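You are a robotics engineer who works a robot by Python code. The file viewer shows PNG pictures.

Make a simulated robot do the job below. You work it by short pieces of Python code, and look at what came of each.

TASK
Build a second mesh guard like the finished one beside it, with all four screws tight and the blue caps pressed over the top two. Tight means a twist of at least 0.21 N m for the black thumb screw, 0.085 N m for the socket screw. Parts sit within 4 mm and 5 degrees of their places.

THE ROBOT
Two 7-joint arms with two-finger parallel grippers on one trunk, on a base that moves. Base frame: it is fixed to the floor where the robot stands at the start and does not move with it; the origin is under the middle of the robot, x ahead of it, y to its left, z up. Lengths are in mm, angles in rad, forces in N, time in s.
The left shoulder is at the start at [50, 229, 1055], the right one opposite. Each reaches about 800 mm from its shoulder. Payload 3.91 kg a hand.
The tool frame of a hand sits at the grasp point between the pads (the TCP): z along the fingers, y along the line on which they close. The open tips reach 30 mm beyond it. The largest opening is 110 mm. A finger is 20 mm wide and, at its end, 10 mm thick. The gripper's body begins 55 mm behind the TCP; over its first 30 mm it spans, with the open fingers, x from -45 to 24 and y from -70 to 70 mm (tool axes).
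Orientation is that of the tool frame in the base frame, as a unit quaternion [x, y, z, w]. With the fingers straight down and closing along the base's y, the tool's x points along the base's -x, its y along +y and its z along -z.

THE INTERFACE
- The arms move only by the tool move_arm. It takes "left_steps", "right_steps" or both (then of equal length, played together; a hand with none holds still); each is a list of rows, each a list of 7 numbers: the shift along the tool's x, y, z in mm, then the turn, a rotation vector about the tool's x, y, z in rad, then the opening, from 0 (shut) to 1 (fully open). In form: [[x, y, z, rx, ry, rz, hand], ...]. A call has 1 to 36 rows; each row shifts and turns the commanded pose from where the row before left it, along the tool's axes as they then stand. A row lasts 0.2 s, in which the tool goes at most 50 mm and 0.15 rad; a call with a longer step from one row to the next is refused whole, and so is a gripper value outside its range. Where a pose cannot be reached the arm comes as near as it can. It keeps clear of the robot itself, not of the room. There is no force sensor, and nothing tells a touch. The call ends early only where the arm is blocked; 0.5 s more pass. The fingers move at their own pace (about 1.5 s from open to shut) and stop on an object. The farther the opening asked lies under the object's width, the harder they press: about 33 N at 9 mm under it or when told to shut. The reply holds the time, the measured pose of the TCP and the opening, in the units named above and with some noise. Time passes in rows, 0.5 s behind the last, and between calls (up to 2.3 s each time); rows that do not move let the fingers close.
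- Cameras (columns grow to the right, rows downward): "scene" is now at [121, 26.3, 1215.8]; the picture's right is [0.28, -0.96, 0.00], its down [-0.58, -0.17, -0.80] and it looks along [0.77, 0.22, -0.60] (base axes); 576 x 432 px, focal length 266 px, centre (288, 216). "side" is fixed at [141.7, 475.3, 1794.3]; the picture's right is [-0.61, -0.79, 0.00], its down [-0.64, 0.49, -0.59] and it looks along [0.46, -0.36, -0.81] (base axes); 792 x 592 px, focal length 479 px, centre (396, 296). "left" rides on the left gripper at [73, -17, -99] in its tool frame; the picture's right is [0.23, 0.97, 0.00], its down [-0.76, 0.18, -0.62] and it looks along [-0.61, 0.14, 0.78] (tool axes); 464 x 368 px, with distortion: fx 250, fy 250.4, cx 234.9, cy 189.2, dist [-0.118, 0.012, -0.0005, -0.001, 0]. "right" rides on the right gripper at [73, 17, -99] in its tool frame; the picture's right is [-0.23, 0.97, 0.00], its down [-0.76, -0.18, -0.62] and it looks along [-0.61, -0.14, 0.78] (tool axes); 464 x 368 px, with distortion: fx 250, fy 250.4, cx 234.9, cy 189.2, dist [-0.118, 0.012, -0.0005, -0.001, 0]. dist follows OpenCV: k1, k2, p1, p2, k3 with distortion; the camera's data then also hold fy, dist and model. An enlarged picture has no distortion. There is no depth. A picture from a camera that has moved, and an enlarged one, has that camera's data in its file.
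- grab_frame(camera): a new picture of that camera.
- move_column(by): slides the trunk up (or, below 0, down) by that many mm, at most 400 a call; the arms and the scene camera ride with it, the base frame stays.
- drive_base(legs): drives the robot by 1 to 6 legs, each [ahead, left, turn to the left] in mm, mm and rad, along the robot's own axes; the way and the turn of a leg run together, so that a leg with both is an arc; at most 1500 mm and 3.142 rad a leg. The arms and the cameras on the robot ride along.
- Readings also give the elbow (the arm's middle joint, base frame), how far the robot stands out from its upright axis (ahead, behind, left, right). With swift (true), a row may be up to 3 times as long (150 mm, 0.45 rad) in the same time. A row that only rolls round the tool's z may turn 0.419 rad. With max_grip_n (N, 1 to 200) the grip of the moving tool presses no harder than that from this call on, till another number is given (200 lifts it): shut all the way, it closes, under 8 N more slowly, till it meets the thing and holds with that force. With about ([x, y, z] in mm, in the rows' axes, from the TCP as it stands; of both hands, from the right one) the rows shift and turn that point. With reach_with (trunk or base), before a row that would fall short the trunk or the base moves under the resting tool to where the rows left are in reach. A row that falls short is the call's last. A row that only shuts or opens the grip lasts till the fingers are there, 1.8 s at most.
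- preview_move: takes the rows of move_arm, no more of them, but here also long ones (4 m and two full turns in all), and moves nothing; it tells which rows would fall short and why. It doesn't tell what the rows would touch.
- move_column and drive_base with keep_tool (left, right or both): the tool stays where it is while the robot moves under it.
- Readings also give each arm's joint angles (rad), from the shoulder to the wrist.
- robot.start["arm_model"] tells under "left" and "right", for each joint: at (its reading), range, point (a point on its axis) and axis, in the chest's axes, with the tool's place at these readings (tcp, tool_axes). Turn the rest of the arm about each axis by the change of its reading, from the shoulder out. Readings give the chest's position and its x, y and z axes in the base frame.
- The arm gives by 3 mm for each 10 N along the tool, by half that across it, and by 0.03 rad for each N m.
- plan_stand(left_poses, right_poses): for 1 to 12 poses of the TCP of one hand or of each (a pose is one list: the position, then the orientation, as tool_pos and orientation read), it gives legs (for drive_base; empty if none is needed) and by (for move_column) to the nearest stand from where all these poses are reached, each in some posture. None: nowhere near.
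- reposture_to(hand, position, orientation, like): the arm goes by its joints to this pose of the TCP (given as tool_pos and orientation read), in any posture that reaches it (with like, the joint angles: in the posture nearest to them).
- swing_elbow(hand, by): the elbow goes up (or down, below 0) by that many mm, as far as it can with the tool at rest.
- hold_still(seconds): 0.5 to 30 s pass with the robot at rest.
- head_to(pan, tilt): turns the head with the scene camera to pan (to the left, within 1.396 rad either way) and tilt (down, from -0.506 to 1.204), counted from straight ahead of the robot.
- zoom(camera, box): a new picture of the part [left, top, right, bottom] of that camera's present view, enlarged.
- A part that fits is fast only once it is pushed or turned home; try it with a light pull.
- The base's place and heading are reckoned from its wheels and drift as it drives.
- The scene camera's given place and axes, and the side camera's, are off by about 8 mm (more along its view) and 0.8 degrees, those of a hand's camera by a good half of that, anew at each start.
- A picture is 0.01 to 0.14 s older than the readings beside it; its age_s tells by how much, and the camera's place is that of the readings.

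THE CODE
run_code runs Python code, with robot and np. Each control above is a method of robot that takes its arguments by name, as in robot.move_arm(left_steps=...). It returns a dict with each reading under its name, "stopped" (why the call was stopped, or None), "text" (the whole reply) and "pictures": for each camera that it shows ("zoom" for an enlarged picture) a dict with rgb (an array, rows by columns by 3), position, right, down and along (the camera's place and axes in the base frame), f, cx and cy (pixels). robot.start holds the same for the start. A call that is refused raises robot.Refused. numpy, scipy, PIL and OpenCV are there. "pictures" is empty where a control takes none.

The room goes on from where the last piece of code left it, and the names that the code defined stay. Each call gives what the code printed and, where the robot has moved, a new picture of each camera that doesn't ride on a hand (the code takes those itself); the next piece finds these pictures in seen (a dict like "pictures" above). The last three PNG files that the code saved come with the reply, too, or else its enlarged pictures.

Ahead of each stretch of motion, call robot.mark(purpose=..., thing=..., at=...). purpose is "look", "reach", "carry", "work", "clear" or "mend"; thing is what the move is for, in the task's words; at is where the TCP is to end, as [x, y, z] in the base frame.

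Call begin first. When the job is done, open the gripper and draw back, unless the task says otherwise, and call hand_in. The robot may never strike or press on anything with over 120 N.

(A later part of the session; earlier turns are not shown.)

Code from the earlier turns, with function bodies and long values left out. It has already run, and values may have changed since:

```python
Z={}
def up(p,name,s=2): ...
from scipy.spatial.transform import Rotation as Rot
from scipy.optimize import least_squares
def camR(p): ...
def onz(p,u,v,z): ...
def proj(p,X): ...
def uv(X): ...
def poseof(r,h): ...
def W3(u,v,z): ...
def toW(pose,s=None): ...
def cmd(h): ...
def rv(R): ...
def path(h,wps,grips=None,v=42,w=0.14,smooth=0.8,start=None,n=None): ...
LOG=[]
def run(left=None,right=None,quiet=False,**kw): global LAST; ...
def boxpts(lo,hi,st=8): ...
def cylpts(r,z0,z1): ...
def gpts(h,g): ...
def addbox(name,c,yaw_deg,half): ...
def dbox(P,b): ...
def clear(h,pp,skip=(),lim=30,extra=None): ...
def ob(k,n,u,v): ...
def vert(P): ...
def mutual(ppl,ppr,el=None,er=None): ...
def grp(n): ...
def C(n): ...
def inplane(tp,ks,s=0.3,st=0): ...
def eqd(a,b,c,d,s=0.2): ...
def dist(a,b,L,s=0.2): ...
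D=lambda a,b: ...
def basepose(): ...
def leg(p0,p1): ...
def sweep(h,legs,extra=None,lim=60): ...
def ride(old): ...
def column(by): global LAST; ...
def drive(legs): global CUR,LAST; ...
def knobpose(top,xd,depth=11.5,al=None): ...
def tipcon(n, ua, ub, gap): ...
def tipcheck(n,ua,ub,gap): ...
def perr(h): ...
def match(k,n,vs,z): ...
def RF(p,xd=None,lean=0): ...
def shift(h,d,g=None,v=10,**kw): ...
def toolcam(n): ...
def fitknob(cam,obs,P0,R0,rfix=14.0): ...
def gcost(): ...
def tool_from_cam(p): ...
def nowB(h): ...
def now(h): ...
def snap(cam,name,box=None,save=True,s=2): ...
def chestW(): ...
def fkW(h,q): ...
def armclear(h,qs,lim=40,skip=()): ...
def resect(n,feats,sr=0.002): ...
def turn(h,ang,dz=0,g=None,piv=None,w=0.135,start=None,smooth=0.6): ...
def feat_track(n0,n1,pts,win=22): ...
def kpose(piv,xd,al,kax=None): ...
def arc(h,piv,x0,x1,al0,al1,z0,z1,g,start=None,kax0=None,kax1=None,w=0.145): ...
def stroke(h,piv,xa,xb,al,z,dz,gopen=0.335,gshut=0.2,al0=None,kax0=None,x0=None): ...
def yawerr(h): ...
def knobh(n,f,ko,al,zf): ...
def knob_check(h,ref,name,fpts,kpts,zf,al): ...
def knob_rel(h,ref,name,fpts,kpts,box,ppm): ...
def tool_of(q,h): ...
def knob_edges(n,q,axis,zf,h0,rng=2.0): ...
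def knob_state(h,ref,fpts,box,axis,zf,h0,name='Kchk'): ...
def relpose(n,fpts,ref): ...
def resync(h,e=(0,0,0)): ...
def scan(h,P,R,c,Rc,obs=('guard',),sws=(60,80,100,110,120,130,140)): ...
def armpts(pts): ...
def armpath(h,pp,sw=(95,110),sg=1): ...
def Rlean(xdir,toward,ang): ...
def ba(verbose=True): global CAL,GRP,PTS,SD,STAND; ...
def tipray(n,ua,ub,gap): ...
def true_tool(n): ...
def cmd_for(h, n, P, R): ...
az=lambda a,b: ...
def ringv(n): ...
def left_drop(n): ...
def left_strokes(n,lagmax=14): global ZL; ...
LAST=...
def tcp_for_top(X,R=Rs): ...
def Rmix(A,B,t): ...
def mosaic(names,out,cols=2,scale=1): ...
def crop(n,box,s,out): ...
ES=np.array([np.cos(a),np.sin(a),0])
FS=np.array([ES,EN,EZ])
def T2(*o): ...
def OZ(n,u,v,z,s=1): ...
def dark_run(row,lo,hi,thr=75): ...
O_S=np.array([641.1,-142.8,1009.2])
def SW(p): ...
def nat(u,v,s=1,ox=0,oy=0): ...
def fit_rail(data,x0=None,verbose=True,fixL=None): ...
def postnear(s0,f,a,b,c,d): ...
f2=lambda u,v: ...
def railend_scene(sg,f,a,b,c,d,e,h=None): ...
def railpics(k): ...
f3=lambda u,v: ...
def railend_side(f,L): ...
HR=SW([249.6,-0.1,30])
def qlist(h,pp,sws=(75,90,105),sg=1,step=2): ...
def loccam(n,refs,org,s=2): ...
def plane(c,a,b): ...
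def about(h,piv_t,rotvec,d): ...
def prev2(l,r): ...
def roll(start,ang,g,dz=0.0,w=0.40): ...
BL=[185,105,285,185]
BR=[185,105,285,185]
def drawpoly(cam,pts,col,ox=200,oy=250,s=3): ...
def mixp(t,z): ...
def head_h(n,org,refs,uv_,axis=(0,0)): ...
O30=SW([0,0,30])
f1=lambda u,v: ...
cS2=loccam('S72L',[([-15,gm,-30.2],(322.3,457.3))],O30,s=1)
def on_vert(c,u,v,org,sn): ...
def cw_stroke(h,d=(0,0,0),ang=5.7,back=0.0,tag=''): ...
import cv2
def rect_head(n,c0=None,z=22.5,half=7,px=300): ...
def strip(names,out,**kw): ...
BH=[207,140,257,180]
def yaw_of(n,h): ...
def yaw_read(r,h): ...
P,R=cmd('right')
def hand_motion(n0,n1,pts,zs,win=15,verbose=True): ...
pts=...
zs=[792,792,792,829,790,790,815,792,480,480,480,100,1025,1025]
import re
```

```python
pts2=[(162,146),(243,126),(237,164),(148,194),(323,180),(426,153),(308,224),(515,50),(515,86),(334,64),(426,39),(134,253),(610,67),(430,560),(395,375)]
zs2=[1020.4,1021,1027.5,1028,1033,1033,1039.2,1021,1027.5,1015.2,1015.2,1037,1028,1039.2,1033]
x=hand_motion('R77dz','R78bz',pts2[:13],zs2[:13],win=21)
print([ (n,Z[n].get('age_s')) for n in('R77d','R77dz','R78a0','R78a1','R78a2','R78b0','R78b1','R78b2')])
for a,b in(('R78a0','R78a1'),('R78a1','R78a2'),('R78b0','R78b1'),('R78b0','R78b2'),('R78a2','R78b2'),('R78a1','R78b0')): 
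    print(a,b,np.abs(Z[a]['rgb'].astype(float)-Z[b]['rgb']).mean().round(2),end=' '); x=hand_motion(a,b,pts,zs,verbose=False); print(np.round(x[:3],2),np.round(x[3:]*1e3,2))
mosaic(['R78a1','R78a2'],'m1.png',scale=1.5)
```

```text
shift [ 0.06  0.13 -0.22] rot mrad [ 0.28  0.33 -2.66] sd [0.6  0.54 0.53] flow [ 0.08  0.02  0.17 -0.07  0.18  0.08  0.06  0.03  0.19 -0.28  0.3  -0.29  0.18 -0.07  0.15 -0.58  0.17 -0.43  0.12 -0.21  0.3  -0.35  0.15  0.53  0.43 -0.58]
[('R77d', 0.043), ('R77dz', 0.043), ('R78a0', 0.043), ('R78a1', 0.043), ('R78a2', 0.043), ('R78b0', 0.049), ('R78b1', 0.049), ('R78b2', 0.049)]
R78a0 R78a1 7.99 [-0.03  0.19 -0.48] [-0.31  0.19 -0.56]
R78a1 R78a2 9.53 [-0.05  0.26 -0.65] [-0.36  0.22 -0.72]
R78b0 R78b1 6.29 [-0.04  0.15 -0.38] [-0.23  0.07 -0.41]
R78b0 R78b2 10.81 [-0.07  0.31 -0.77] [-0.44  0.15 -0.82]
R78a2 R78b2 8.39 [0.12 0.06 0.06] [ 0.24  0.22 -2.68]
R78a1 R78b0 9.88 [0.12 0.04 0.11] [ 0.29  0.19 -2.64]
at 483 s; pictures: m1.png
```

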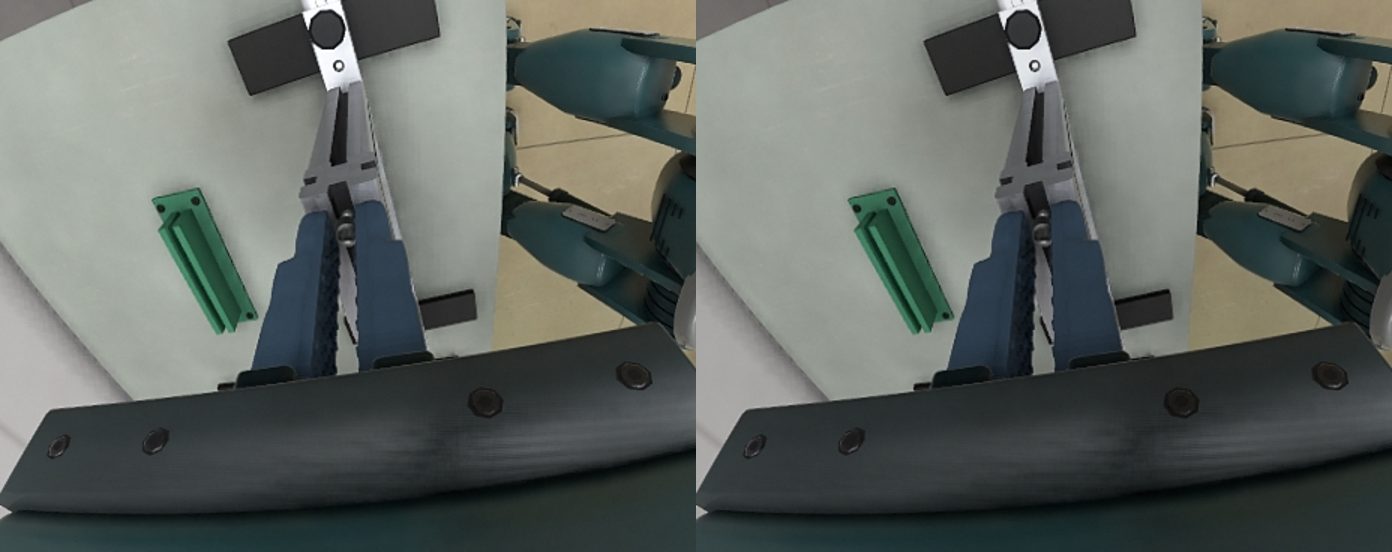

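```python
def gray(n): 
    g=cv2.cvtColor(Z[n]['rgb'],cv2.COLOR_RGB2GRAY).astype(np.float32); return g
def track(n0,n1,p,r=12,s=14):
    a=np.log(gray(n0)+8); b=np.log(gray(n1)+8); x,y=int(round(p[0]/2)),int(round(p[1]/2))
    T=a[y-r:y+r+1,x-r:x+r+1]; y0=max(0,y-r-s); x0=max(0,x-r-s); S=b[y0:y+r+s+1,x0:x+r+s+1]
    M=cv2.matchTemplate(S,T,cv2.TM_CCOEFF_NORMED); j,i=np.unravel_index(M.argmax(),M.shape)
    def sub(m0,m1,m2): return 0.5*(m0-m2)/(m0-2*m1+m2)
    dx=sub(*M[j,i-1:i+2]) if 0<i<M.shape[1]-1 else 0; dy=sub(*M[j-1:j+2,i]) if 0<j<M.shape[0]-1 else 0
    return np.array([x0+i+r+dx-x,y0+j+r+dy-y]),M.max()
ref='R77dz'
for n in('R66z','R73z','R74z','R75z','R76z','R77dz'):
    d1,q1=track(ref,n,(323,186)); d2,q2=track(ref,n,(428,160)); d3,q3=track(ref,n,(326,40),r=9); d4,q4=track(ref,n,(420,548),r=11,s=26)
    print(n,'rail',np.round((d1+d2)/2,2),'post',np.round(d3,2),'head',np.round(d4,2),'head-rail %.2f'%(d4[1]-(d1[1]+d2[1])/2),np.round([q1,q2,q3,q4],2))
c=C('R77dz'); print('px per mm of height',proj(c,HR+[0,0,7])-proj(c,HR+[0,0,6]), 'rail feature per mm',proj(c,HR+ES*15+[0,0,-5])-proj(c,HR+ES*15+[0,0,-6]))
strip(['R73z','R74z','R75z','R76z','R77dz'],'a.png',px=300)
```

```text
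R66z rail [0.61 3.84] post [0.75 4.25] head [ 7.95 16.87] head-rail 13.03 [0.99 0.98 0.97 0.86]
R73z rail [0.1  5.17] post [-0.83  3.69] head [ 5.76 20.72] head-rail 15.55 [0.99 0.98 0.98 0.9 ]
R74z rail [-0.04  4.7 ] post [-0.6  2.9] head [ 3.28 15.24] head-rail 10.54 [0.98 0.99 0.96 0.89]
R75z rail [-1.11  2.73] post [-1.84  1.8 ] head [0.9 9. ] head-rail 6.27 [0.97 0.99 0.97 0.98]
R76z rail [0.05 5.77] post [-1.11  4.71] head [1.   8.87] head-rail 3.10 [0.99 0.98 0.98 0.92]
R77dz rail [-0.    0.01] post [ 0.   -0.04] head [0.01 0.01] head-rail 0.00 [1. 1. 1. 1.]
px per mm of height [[-0.09  4.33]] rail feature per mm [[-0.29  3.42]]
at 483 s; pictures: a.png
```

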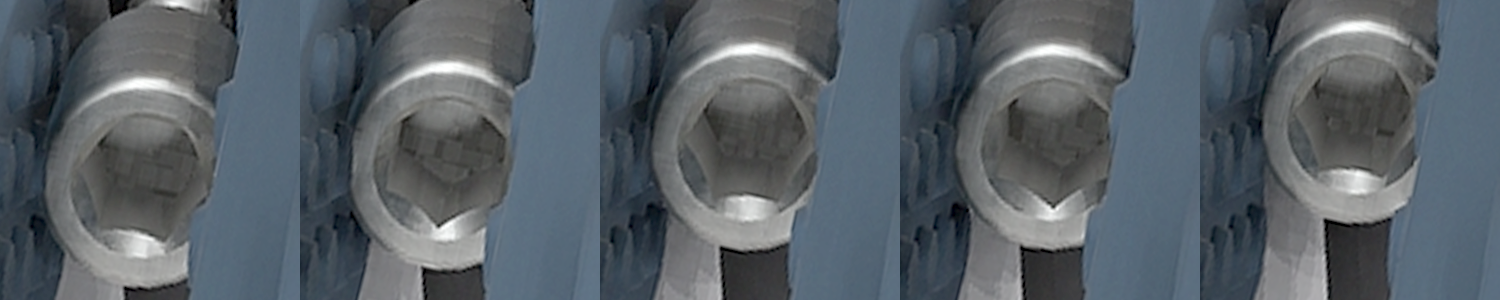

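```python
def motion2(n0,n1,h,mask_fn=None,verbose=True):
    """hand motion between two full frames from background corners (normalised correlation); depths from a crude scene model"""
    g=cv2.cvtColor(Z[n0]['rgb'],cv2.COLOR_RGB2GRAY); m=np.zeros_like(g); m[14:205,14:-14]=255
    cv2.rectangle(m,(150,118),(315,260),0,-1)
    ps=cv2.goodFeaturesToTrack(g,60,0.02,10,mask=m)[:,0]
    c=C(n0); X=[];U=[]
    a=np.log(gray(n0)+8); b=np.log(gray(n1)+8)
    for p in ps:
        Xt=onz(c,*p,788); u,v=uv(Xt)
        if not(415<u<1045 and -755<v<470): 
            Xt=onz(c,*p,300)
        else:
            s=FS@(onz(c,*p,1030)-O_S)
            if abs(s[1])<22 and -20<s[0]<270: continue
        x,y=int(round(p[0])),int(round(p[1])); r=8
        T=a[y-r:y+r+1,x-r:x+r+1].astype(np.float32); Wm=np.array([[1,0,x-r],[0,1,y-r]],np.float32)
        try: cc,Wm=cv2.findTransformECC(T,b.astype(np.float32),Wm,cv2.MOTION_TRANSLATION,(3,60,1e-5),None,3)
        except Exception: continue
        if cc<0.97: continue
        d=Wm[:,2]-[x-r,y-r]; X.append(Xt); U.append(proj(c,Xt)[0]+d)
    X=np.array(X);U=np.array(U); Pt,Rt=true_tool(n0)
    def mk(x):
        Q=Rot.from_rotvec(x[3:]).as_matrix(); q=dict(c); Rc=Q@camR(c); q.update(position=Pt+Q@(c['position']-Pt)+x[:3],right=Rc[:,0],down=Rc[:,1],along=Rc[:,2]); return q
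    s=least_squares(lambda x:np.r_[(proj(mk(x),X)-U).ravel()/0.08,x[:3]/1.0,x[3:]/0.02],np.zeros(6),loss='soft_l1')
    sd=np.sqrt(np.diag(np.linalg.inv(s.jac.T@s.jac)))
    if verbose: print(n0,n1,len(X),'shift',np.round(s.x[:3],2),'rot mrad',np.round(s.x[3:]*1e3,2),'sd yaw',np.round(sd[5]*1e3,2))
    return s.x
motion2('R78a0','R78b0','right');motion2('R78a0','R78a2','right');motion2('R78a2','R78b1','right')
P,R=cmd('right'); P=P+[0,0,-0.7]
pp=roll(cmd('right'),-0.8,0.18); pp.append((P,pp[-1][1],0.18)); pp.append((P,pp[-1][1],0.0))
run(right=pp); snap('right','R79a',BH,save=False)
run(right=roll(cmd('right'),0.5,0.0,w=0.1)); snap('right','R79b',BH,save=False); snap('right','R79B',save=False); print(yawerr('right'))
r=robot.hold_still(seconds=1.0); snap('right','R79c',BH,save=False); snap('right','R79C',save=False)
P,R=cmd('right'); run(right=[(P,R,0.18)]); snap('right','R79d',BH,save=False); snap('right','R79D',save=False)
motion2('R79B','R79C','right'); motion2('R79C','R79D','right')
strip(['R79a','R79b','R79c','R79d'],'a.png',px=360)
```

```text
R78a0 R78b0 54 shift [ 0.02  0.09 -0.2 ] rot mrad [ 0.25  0.26 -2.8 ] sd yaw 0.17
R78a0 R78a2 55 shift [-0.    0.05 -0.02] rot mrad [-0.16 -0.01 -0.1 ] sd yaw 0.13
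R78a2 R78b1 51 shift [ 0.01  0.12 -0.2 ] rot mrad [ 0.18  0.23 -2.91] sd yaw 0.17
right P [ 758.13 -361.29 1065.9 ] err [-1.08  0.15 -0.5 ] rot err mrad [ 1.32 -0.87  2.78] gap 9.0 q [ 1.69  0.91 -1.48  2.19 -1.4   1.68  2.03] elb [784.7, -658.4, 1219.0]
right P [ 758.31 -361.09 1067.08] err [-0.9   0.35  0.68] rot err mrad [ 1.15 -2.68  4.9 ] gap 8.7 q [ 1.7   0.91 -1.49  2.19 -1.4   1.68  2.52] elb [779.8, -658.6, 1223.3]
(np.float64(4.902909110493273), np.float64(5.266891503812842))
right P [ 758.05 -361.63 1067.12] err [-1.16 -0.19  0.72] rot err mrad [-1.26 -2.69 -0.4 ] gap 19.4 q [ 1.7   0.91 -1.49  2.19 -1.4   1.68  2.53] elb [779.8, -658.6, 1223.3]
R79B R79C 47 shift [ 0.02 -0.    0.02] rot mrad [ 0.04  0.05 -0.16] sd yaw 0.15
R79C R79D 45 shift [ 0.02 -0.11  0.11] rot mrad [ 0.08  0.22 -3.96] sd yaw 0.19
at 487 s; pictures: scene, side, a.png
```

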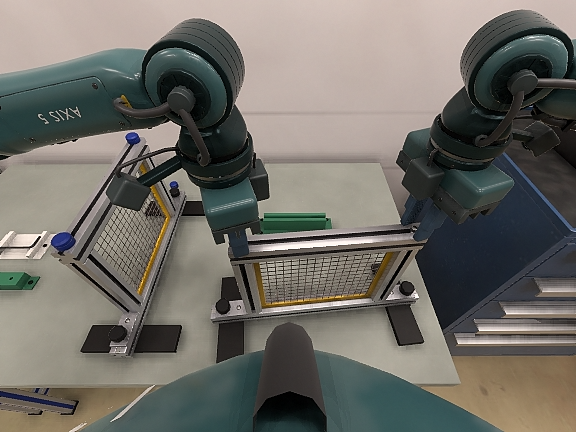

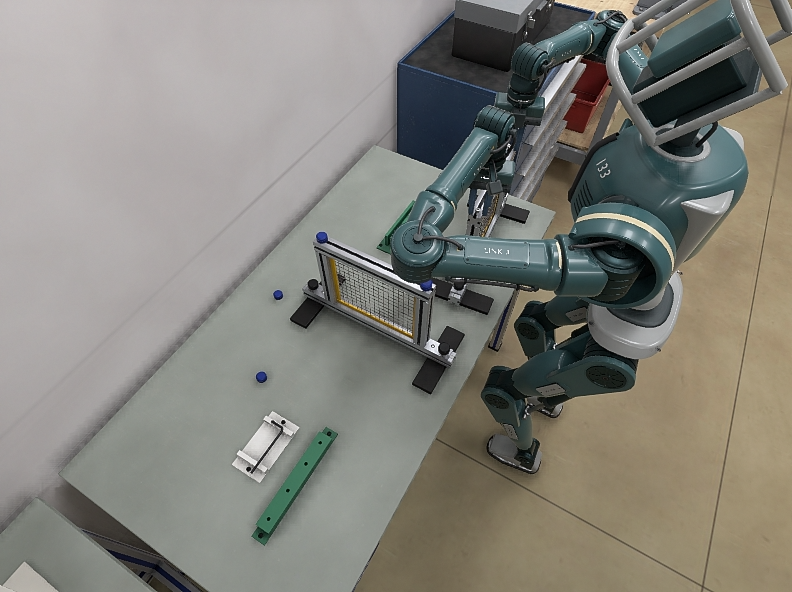

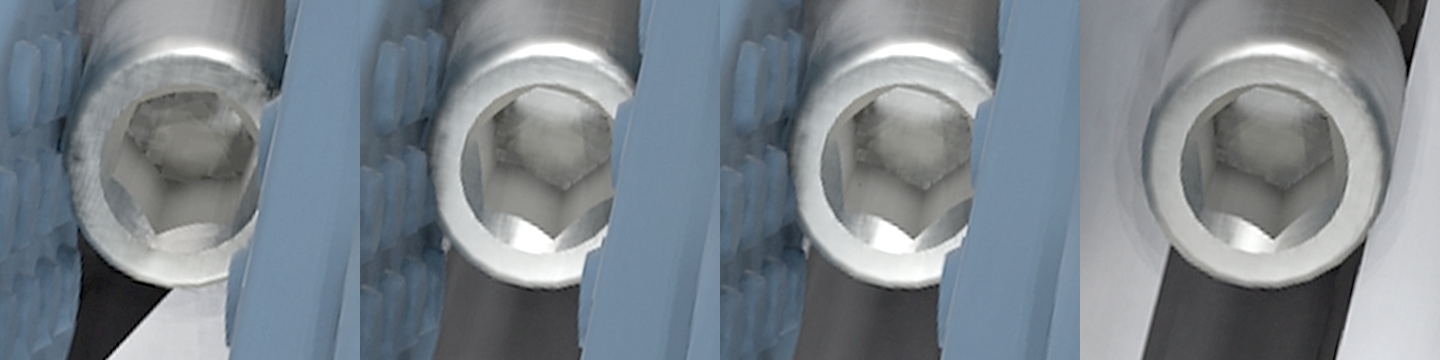

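```python
def parse(t):
    d={}
    for l in t.split('\n'):
        if ': ' in l:
            k,v=l.split(': ',1)
            try: d[k]=np.array(eval(v),float)
            except Exception: d[k]=v
    return d
LP=[parse(t) for t in LOG]
def yawq(q): M=Rot.from_quat(q).as_matrix(); return M
print('opening events: time, hand, gap before->after, d q7, tool roll change (mrad), pos change')
for i in range(1,len(LP)):
    a,b=LP[i-1],LP[i]
    for h in('left','right'):
        try:
            dR=rv(yawq(a[h+'_orientation']).T@yawq(b[h+'_orientation']))
            if b[h+'_finger_gap']-a[h+'_finger_gap']>4 and np.linalg.norm(dR)<0.08:
                print(i,b['time_s'],h,a[h+'_finger_gap'],b[h+'_finger_gap'],'dq',np.round(1e3*(b[h+'_joint angles']-a[h+'_joint angles'])),'dR',np.round(dR*1e3,1),'dP',np.round(b[h+'_tool_pos']-a[h+'_tool_pos'],1))
        except Exception as ex: pass
print([k for k in robot.start.keys()])
print(robot.start['text'][:3000])
```

```text
opening events: time, hand, gap before->after, d q7, tool roll change (mrad), pos change
12 43.4 left 29.9 52.9 dq [ 0.  0.  0.  1. -4. -1.  2.] dR [0. 0. 0.] dP [ 0.6  1.5 -2.5]
35 189.7 right 25.8 36.9 dq [ 0.  0.  2.  0. -3.  0.  7.] dR [ 1.  -0.3  4.2] dP [0.5 0.2 0.5]
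37 194.2 right 25.7 41.7 dq [  0.   0.  -1.   3. -13.  -9.  32.] dR [ 9.4  1.9 21.2] dP [1.8 1.5 0.4]
66 356.3 left 26.7 39.9 dq [-3. -3. -2.  2. -1. -2. -6.] dR [1.8 2.8 7. ] dP [-0.2 -0.3  1.1]
68 361.0 left 25.2 38.4 dq [ -2.  -2.   0.  -2.  -2.   3. -17.] dR [ 6.6  2.4 19.1] dP [-0.4  0.   0.1]
78 389.9 right 3.7 21.6 dq [ 0.  3.  0.  2.  0.  2. -2.] dR [0. 0. 0.] dP [ 0.3 -0.3  0.4]
85 404.5 right 30.0 49.7 dq [ 0. -2.  0. -1. -2.  0.  0.] dR [0. 0. 0.] dP [-0.1  0.5 -0.2]
92 419.5 left 8.6 24.6 dq [ 0.  2.  0.  3. -1. -4.  0.] dR [-1.3 -4.2  0.1] dP [-0.2 -0.2 -0.2]
97 432.3 right 8.7 19.5 dq [ 0.  2.  2.  5.  0.  0. -5.] dR [  1.7  -1.1 -11.7] dP [-1.   1.5 -0.5]
102 444.3 left 8.7 19.2 dq [-2. -2.  2. -2.  7.  2. -3.] dR [8.7 4.9 1.8] dP [-2.3  0.4  2.1]
111 482.8 right 8.8 19.7 dq [-2.  0.  0.  0.  0. -2.  0.] dR [0. 0. 0.] dP [ 0.1  0.2 -0.3]
114 487.0 right 8.7 19.4 dq [0. 0. 0. 0. 0. 0. 5.] dR [-0.8 -1.8  4.5] dP [0. 0. 0.]
['stopped', 'text', 'time_s', 'left_tool_pos', 'left_orientation', 'left_finger_gap', 'left_joint angles', 'left_elbow', 'right_tool_pos', 'right_orientation', 'right_finger_gap', 'right_joint angles', 'right_elbow', 'trunk travel left (down, up)', 'robot x, y, heading', 'stands out', 'chest position', 'chest axes', 'head pan, tilt', 'pictures', 'arm_model']
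time_s: 0.0
left_tool_pos: [380.3, 171.2, 1108.2]
left_orientation: [-0.001, 1.0, 0.0, -0.001]
left_finger_gap: 110.1
left_joint angles: [2.004, 0.71, -1.306, 1.78, -1.093, 2.011, -1.916]
left_elbow: [270.9, 415.6, 1163.9]
right_tool_pos: [401.5, -111.8, 1054.7]
right_orientation: [0.001, 1.0, -0.001, 0.0]
right_finger_gap: 110.1
right_joint angles: [1.754, 0.532, -1.171, 1.777, -1.292, 2.011, -1.803]
right_elbow: [318.0, -367.3, 1113.2]
trunk travel left (down, up): [-275.0, 228.0]
robot x, y, heading: [-0.9, -3.1, -0.001]
stands out: [446.0, 295.0, 484.0, 438.0]
chest position: [-0.7, -0.3, 1054.5]
chest axes: [[1.0, 0.0, 0.0], [0.0, 1.0, 0.0], [0.0, 0.0, 1.0]]
head pan, tilt: [0.279, 0.646]
at 487 s; pictures: none, as the robot has not moved
```

```python
robot.mark(purpose='work',thing='socket screw (right), check the grip on the tight head',at=[float(x) for x in now('right')[0]])
P,R=cmd('right'); P0=P.copy()
run(right=[(P,R,0.0)],quiet=True); snap('right','R80a',BR,save=False); snap('right','R80A',save=False); print(perr('right'))
run(right=[(P0-[0,0,2.5],R,0.0),(P0-[0,0,5],R,0.0)]); snap('right','R80b',BR,save=False); snap('right','R80B',save=False)
motion2('R80A','R80B','right')
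def slide(n0,n1):
    d1,q1=track(n0,n1,(432,548),r=11,s=26); print('head px',np.round(d1,2),round(float(q1),2),'-> mm along the tool %.2f'%(d1[1]/4.33)); return d1[1]/4.33
s=slide('R80a','R80b')
mosaic(['R80a','R80b'],'m1.png',scale=1.5)
```

```text
[-1.18 -0.2   0.72]
right P [ 757.97 -361.59 1067.11] err [-1.24 -0.16  5.71] rot err mrad [-0.73 -4.13  0.04] gap 8.4 q [ 1.7   0.91 -1.49  2.19 -1.4   1.68  2.52] elb [782.9, -656.0, 1223.4]
R80A R80B 50 shift [-0.03 -0.04  0.02] rot mrad [ 0.58 -1.49  0.22] sd yaw 0.16
head px [0.   0.05] 1.0 -> mm along the tool 0.01
at 488 s; pictures: scene, side, m1.png
```

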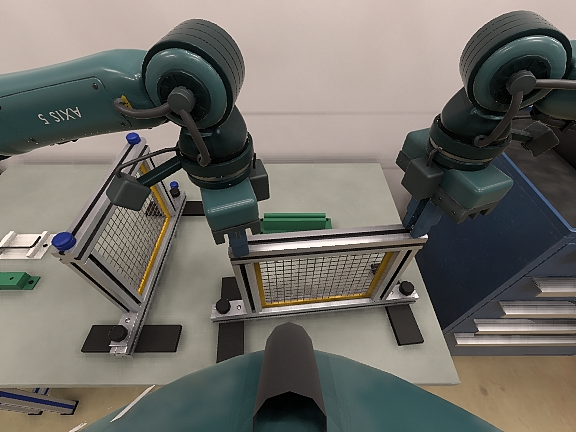

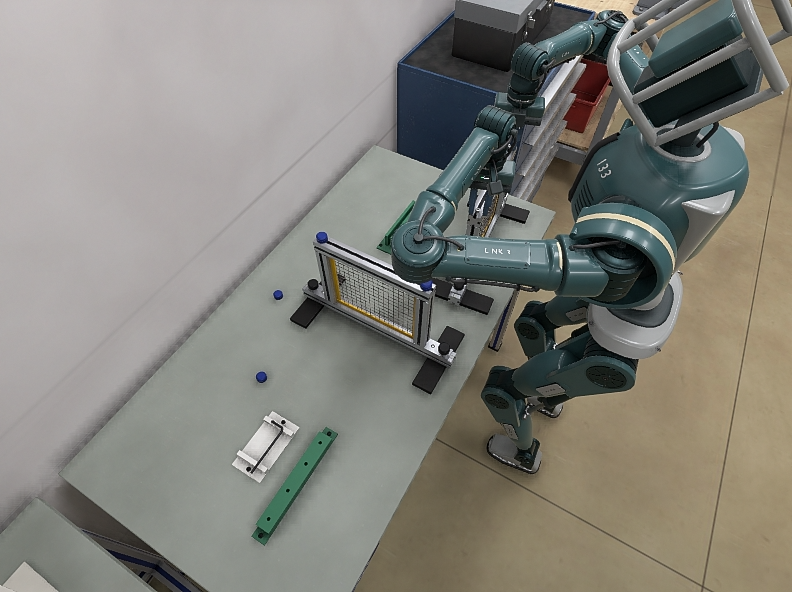

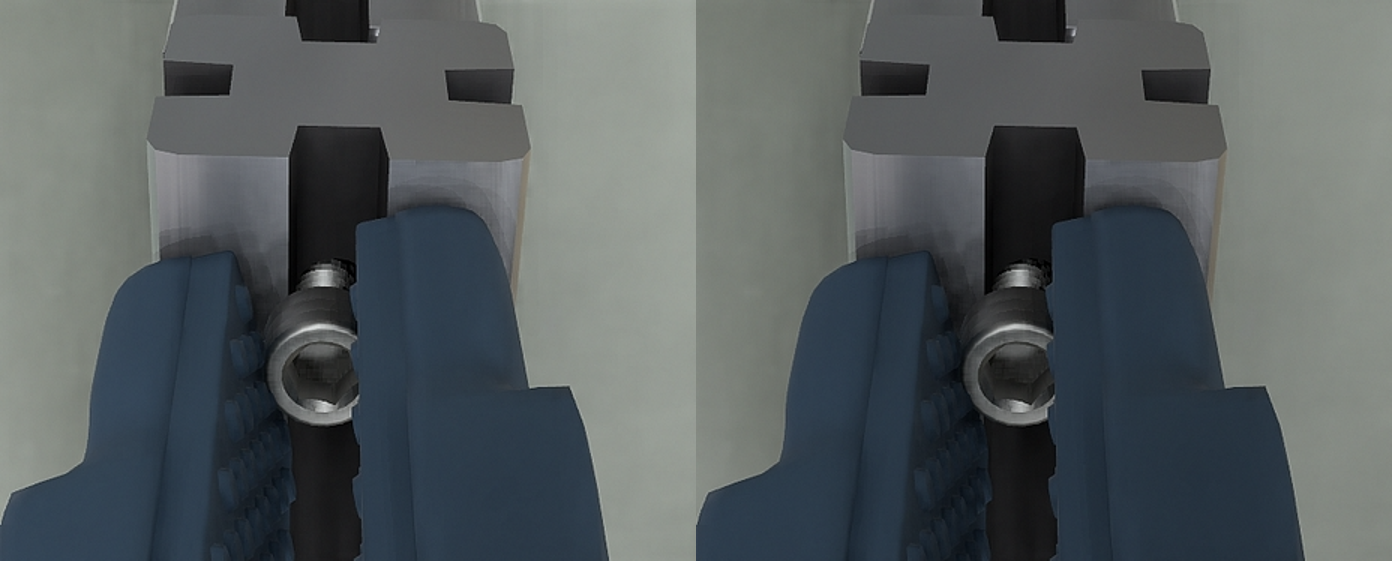

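```python
run(right=[(P0-[0,0,7],R,0.0)]); snap('right','R80c',BR,save=False); snap('right','R80C',save=False)
motion2('R80A','R80C','right'); s=slide('R80a','R80c')
```

```text
right P [ 757.98 -361.59 1067.1 ] err [-1.23 -0.15  7.7 ] rot err mrad [-0.68 -4.3   0.13] gap 8.4 q [ 1.7   0.91 -1.49  2.19 -1.4   1.68  2.52] elb [780.7, -659.5, 1223.9]
R80A R80C 50 shift [-0.03  0.02  0.07] rot mrad [ 0.37 -1.57  0.2 ] sd yaw 0.16
head px [0.15 0.08] 0.99 -> mm along the tool 0.02
at 489 s; pictures: scene, side, 834_zoom.png
```

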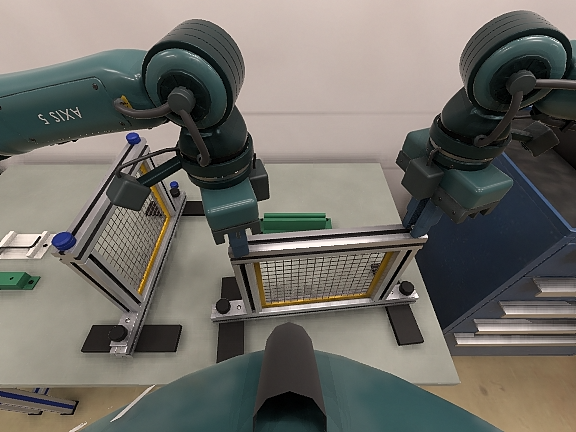

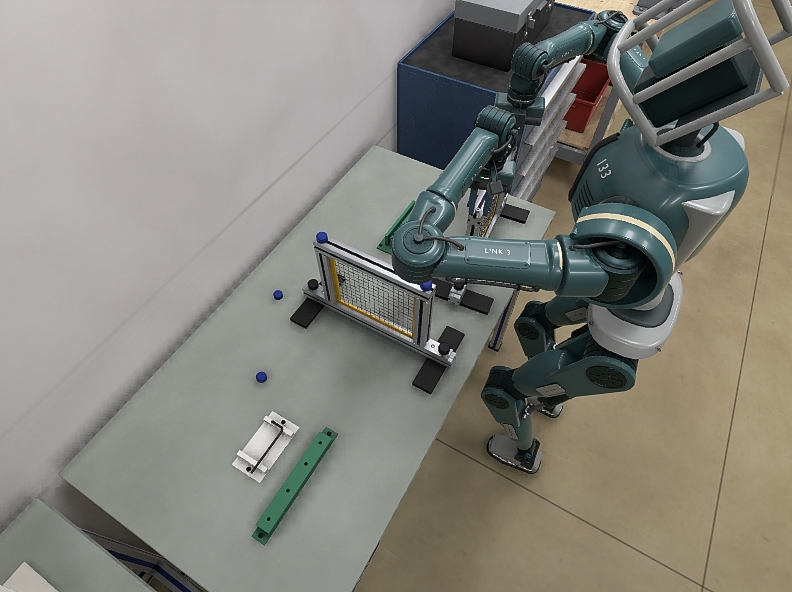

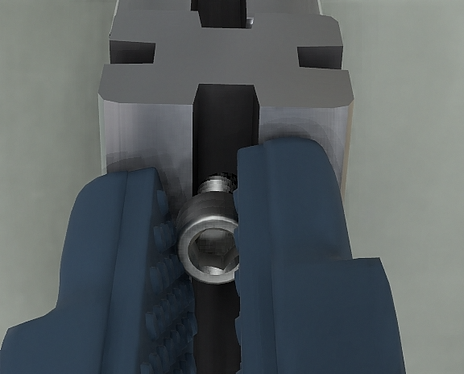

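```python
R=cmd('right')[1]
robot.mark(purpose='clear',thing='socket screw (right)',at=[float(x) for x in W3(500,-830,1100)])
run(right=[(P0-[0,0,3],R,0.0),(P0,R,0.0),(P0,R,0.18)])
Wr=W3(500,-830,1100); xd=np.degrees(np.arctan2(R[1,0],R[0,0])); Rw=Rlean(xd-15,175,10)
mid=P0+(Wr-P0)*0.5; mid[2]=1108
ppR=path('right',[(P0+[0,0,32],R),(mid,Rmix(R,Rw,0.5)),(Wr,Rw)],0.18,v=28)
PL,RL=cmd('left'); PL1=PL+[0,0,0.5]
ppL=[(PL1,RL,0.18)]+roll((PL1,RL),-5.5,0.18)
N=max(len(ppL),len(ppR)); ppR+=[ppR[-1]]*(N-len(ppR)); ppL+=[ppL[-1]]*(N-len(ppL))
mutual(ppL,ppR); clear('right',ppR,lim=40); t=prev2(ppL,ppR)
if t.startswith('every row'):
    robot.mark(purpose='work',thing='socket screw (left), run it in',at=[float(x) for x in now('left')[0]])
    run(left=ppL,right=ppR)
    snap('left','L81z',BL); snap('side','S81L',[450,195,503,235]); snap('scene','C81R',[380,205,452,259],save=False); up(Z['C81R'],'a.png',2)
```

```text
right P [ 759.56 -359.69 1067.76] err [0.35 1.74 1.36] rot err mrad [-0.78 -2.36  2.3 ] gap 19.4 q [ 1.7   0.91 -1.49  2.18 -1.4   1.68  2.52] elb [783.2, -655.1, 1223.4]
hands apart 144.8 0
clear {('fing', 'panel'): (24.5, 0), ('fing', 'toprail'): (-1.5, 0), ('fing', 'postR'): (28.5, 0)}
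every row is in reach
left P [ 641.96 -143.78 1070.08] err [ 2.04 -0.65 -0.62] rot err mrad [8.9 5.3 2.7] gap 19.2 q [ 1.85  0.52 -1.64  2.13 -1.32  1.52  2.71] elb [516.8, 125.6, 1274.3]
right P [ 777.92 -573.05 1099.37] err [-2.65  1.07 -0.63] rot err mrad [-3.11  1.79  2.91] gap 19.4 q [ 1.78  1.68 -1.39  2.35 -1.47  1.79  2.16] elb [611.1, -815.2, 1197.7]
at 493 s; pictures: scene, side, L81z.png, S81L.png, a.png
```

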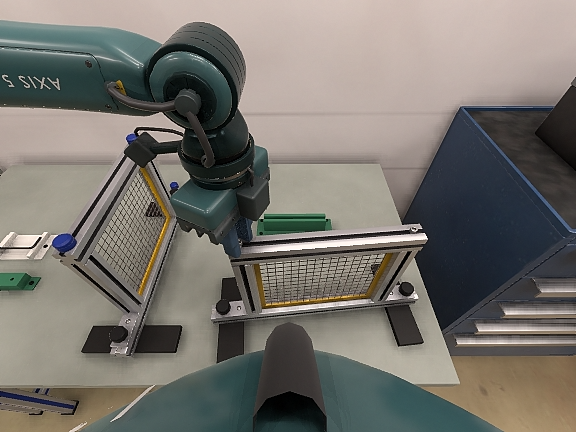

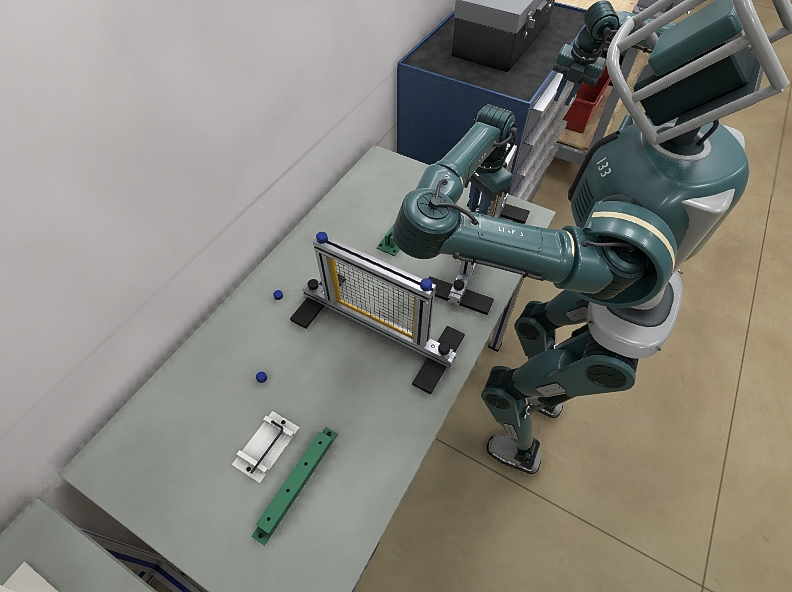

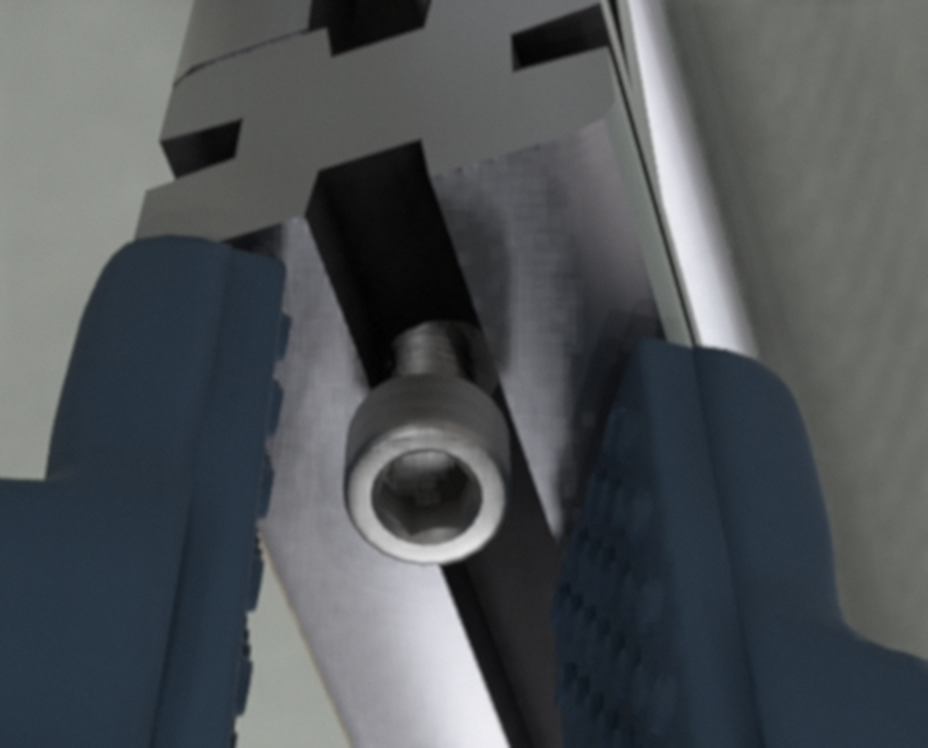

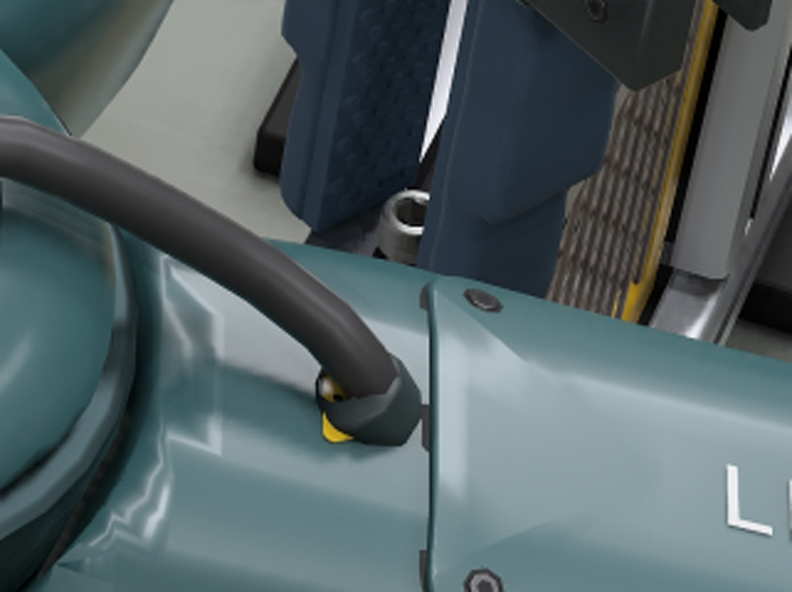

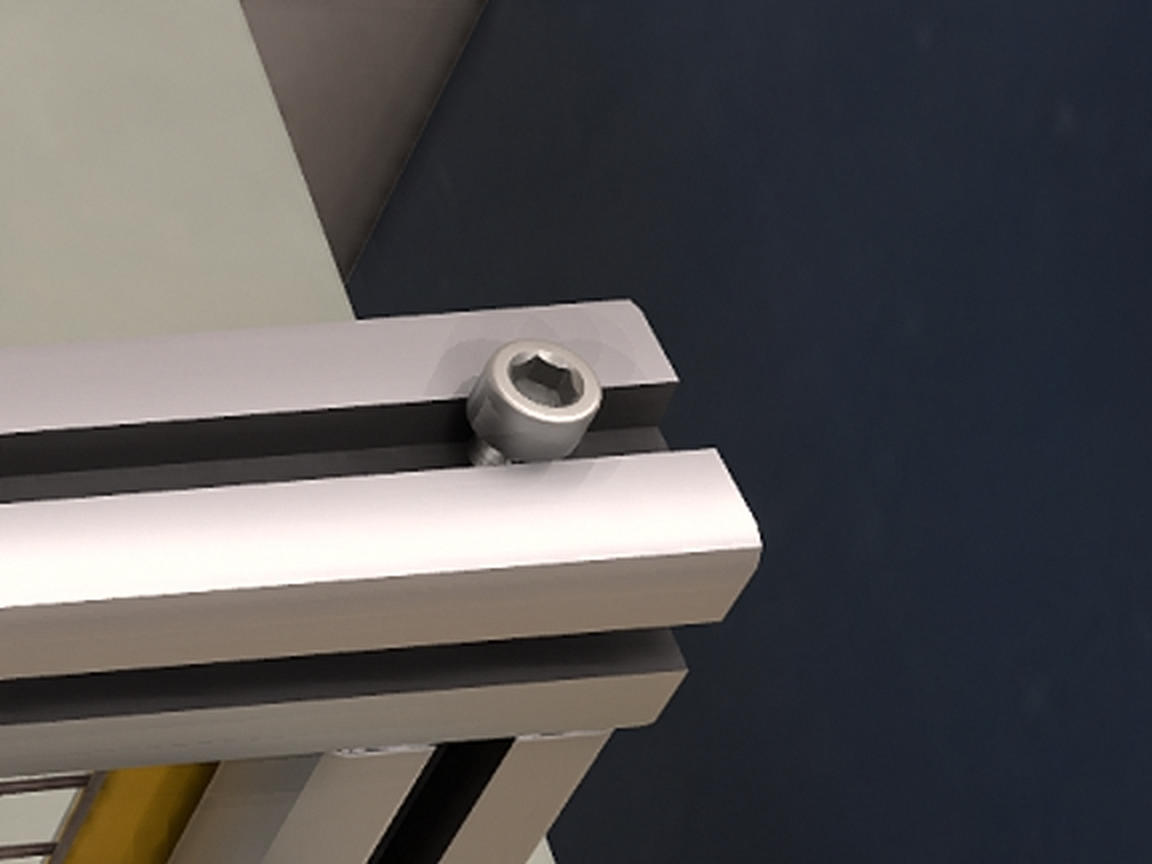

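```python
cw_stroke('left',(-0.1,1.1,-0.3),ang=5.5)
snap('left','L82z',BL,save=False); snap('side','S82L',[450,195,503,235],save=False)
if not LAST['stopped'] and LAST['left_elbow'][2]>1180:
    cw_stroke('left',ang=5.5,back=5.5)
    snap('left','L83z',BL,save=False); snap('side','S83L',[450,195,503,235],save=False)
    mosaic(['L82z','L83z'],'m1.png',scale=1.5); mosaic(['S82L','S83L'],'m2.png')
```

```text
left P [ 642.01 -143.09 1069.37] err [ 2.19 -1.06 -1.03] rot err mrad [ 6.45 -0.79 -1.19] gap 8.6 q [ 1.58  0.51 -1.34  2.13 -1.45  1.77 -2.74] elb [530.7, 129.7, 1199.4]
stroke 2 yaw lag [-1.2 -1.8]
left P [ 642.03 -142.98 1069.02] err [ 2.21 -0.95 -1.38] rot err mrad [ 5.98 -1.25 -1.88] gap 8.5 q [ 1.55  0.51 -1.34  2.14 -1.47  1.77 -2.74] elb [528.9, 129.6, 1198.4]
stroke 3 yaw lag [-1.9  0.8]
at 504 s; pictures: scene, side, m1.png, m2.png
```

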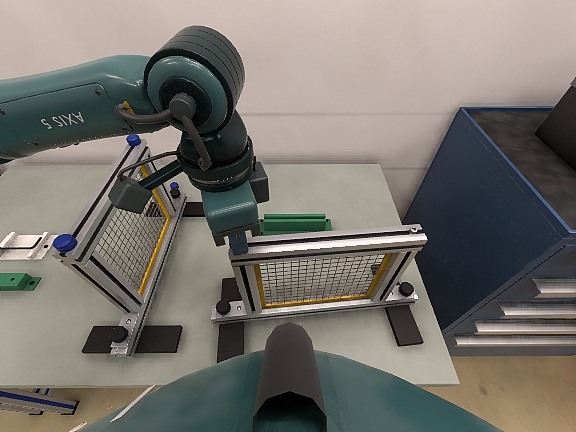

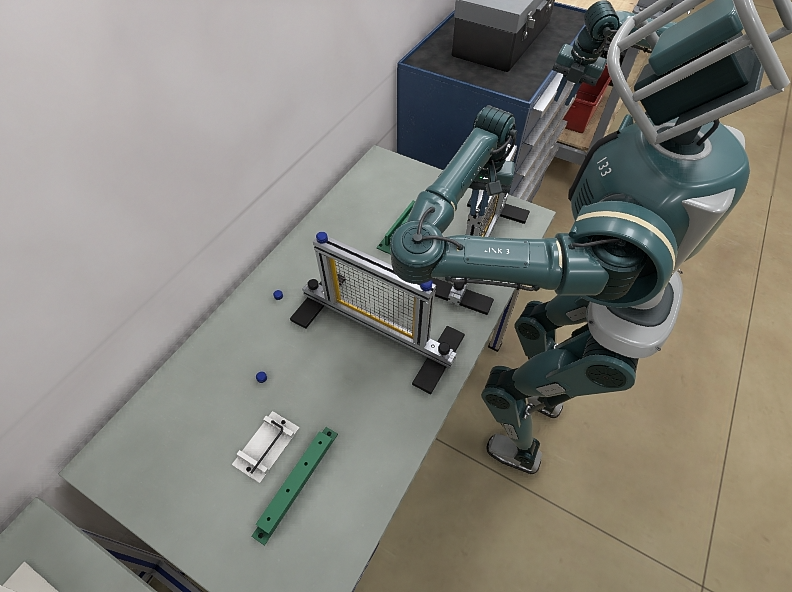

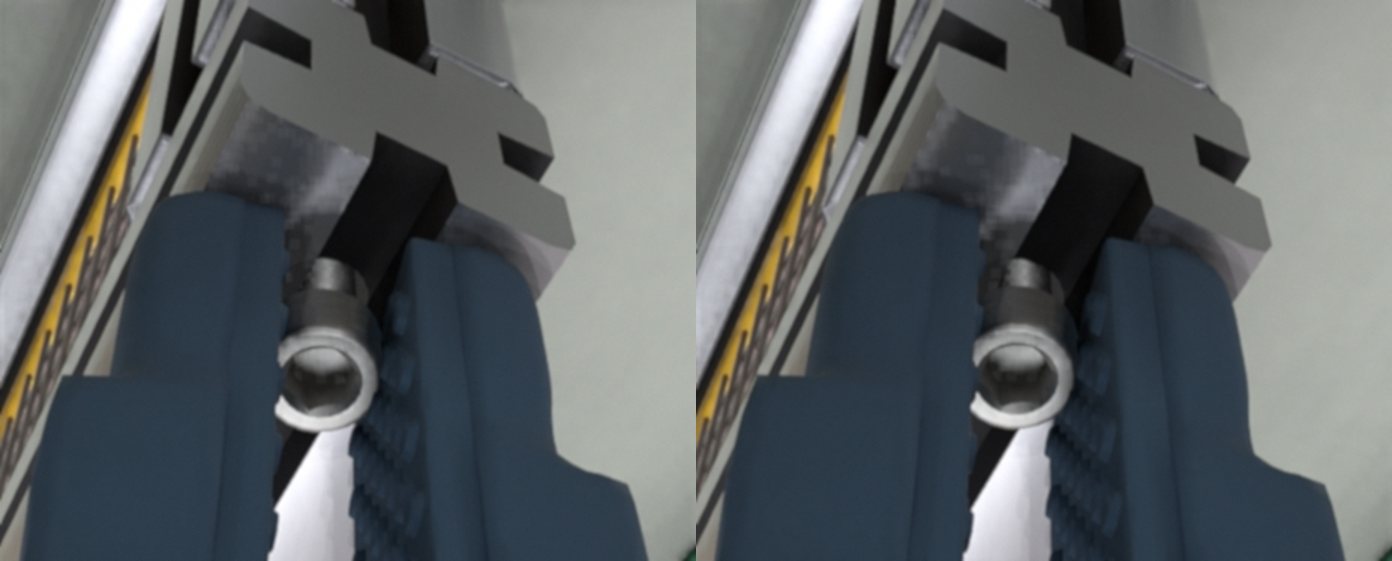

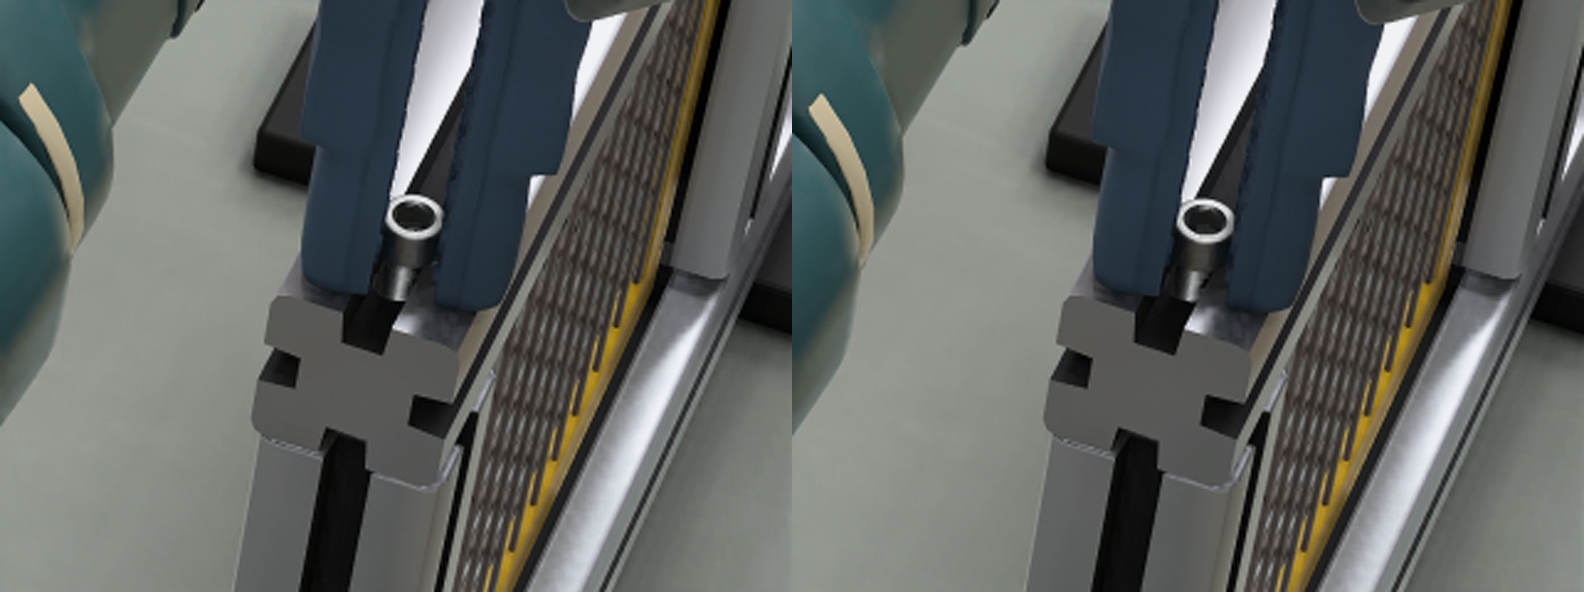

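```python
print('far',on_vert(cS2,367,297,O30,(-10.8,2.8)),'near',on_vert(cS2,436,305,O30,(-8.5,-7.3)))
print('head',on_vert(cS2,414,220,O30,(0.1,0.1)))
for nm,(u,v),z in(('mouth far',(343,313),0),('mouth near',(393,327),0)): print(nm,FS@(onz(cS2,u,v,O30[2]+z)-O30))
crop('S83L',(230,150,560,400),4,'a.png')
```

```text
far [-10.78   2.7    0.72] near [-8.5  -7.32  1.13]
head [0.11 0.07 7.97]
mouth far [-14.72   5.03   0.  ]
mouth near [-14.39  -2.73   0.  ]
at 504 s; pictures: a.png
```

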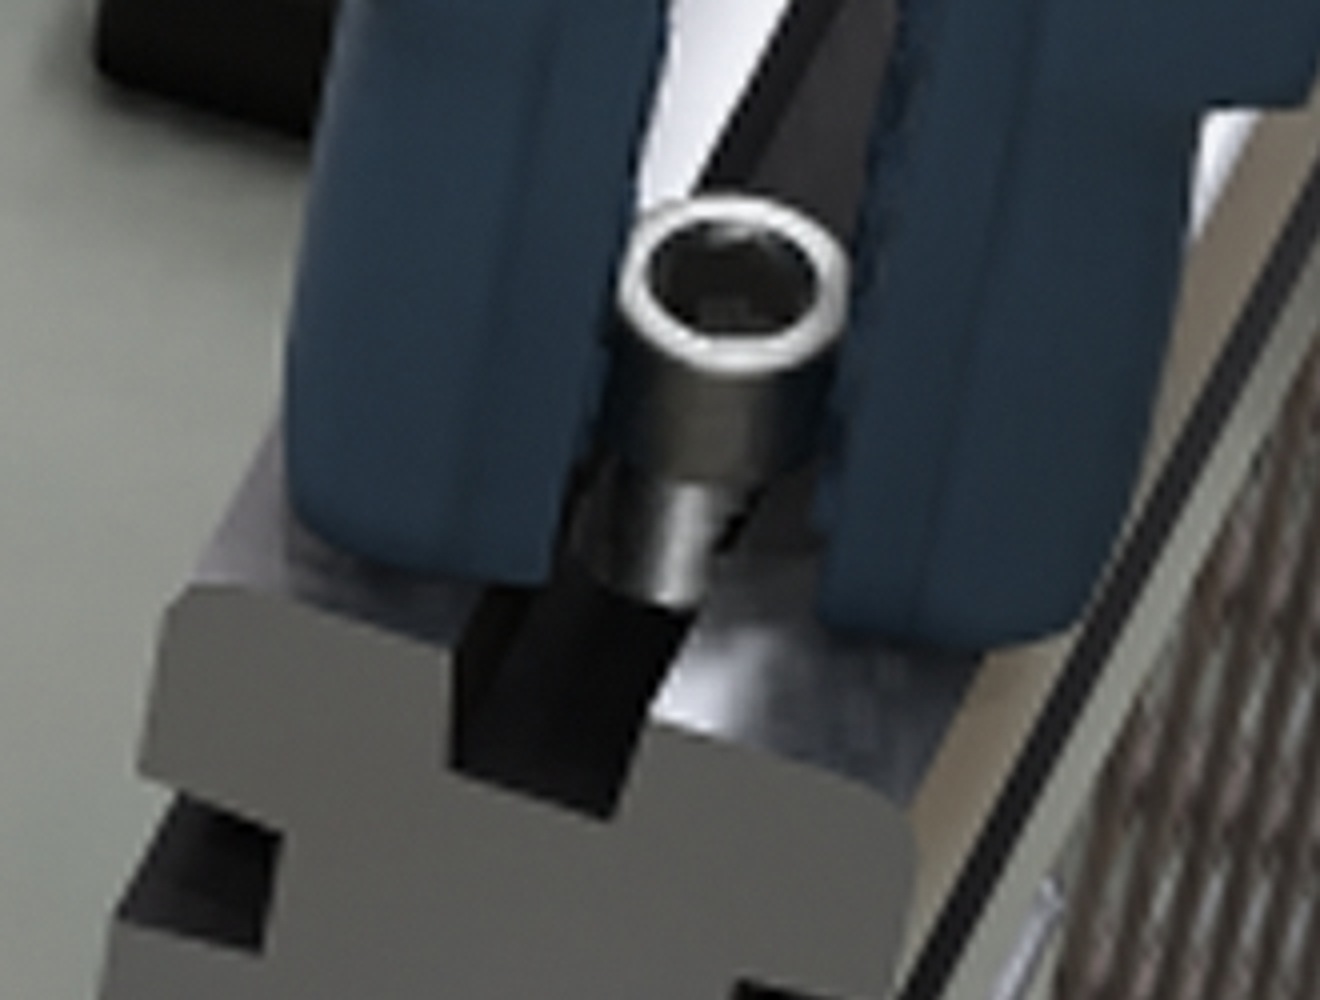

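```python
cw_stroke('left',(0,0,1.0),ang=5.5,back=5.5)
snap('left','L84z',BL,save=False); snap('side','S84L',[450,195,503,235],save=False)
if not LAST['stopped'] and LAST['left_elbow'][2]>1180:
    cw_stroke('left',ang=5.5,back=5.5)
    snap('left','L85z',BL,save=False); snap('side','S85L',[450,195,503,235],save=False)
    mosaic(['L84z','L85z'],'m1.png',scale=1.5); mosaic(['S84L','S85L'],'m2.png')
    strip(['L82z','L83z','L84z','L85z'],'a.png',px=340,c0=np.array([-0.5,-0.2]),z=21.5)
```

```text
left P [ 641.26 -141.3  1069.35] err [ 1.44  0.73 -2.05] rot err mrad [ 2.06  1.07 -0.85] gap 8.7 q [ 1.57  0.51 -1.33  2.13 -1.44  1.77 -2.75] elb [531.8, 129.8, 1194.8]
stroke 4 yaw lag [-0.9 -1.8]
left P [ 641.71 -143.11 1069.02] err [ 1.89 -1.08 -2.38] rot err mrad [2.02 4.87 2.41] gap 8.8 q [ 1.6   0.51 -1.37  2.13 -1.43  1.74 -2.75] elb [529.4, 127.3, 1205.9]
stroke 5 yaw lag [2.4 0.8]
at 520 s; pictures: scene, side, m1.png, m2.png, a.png
```

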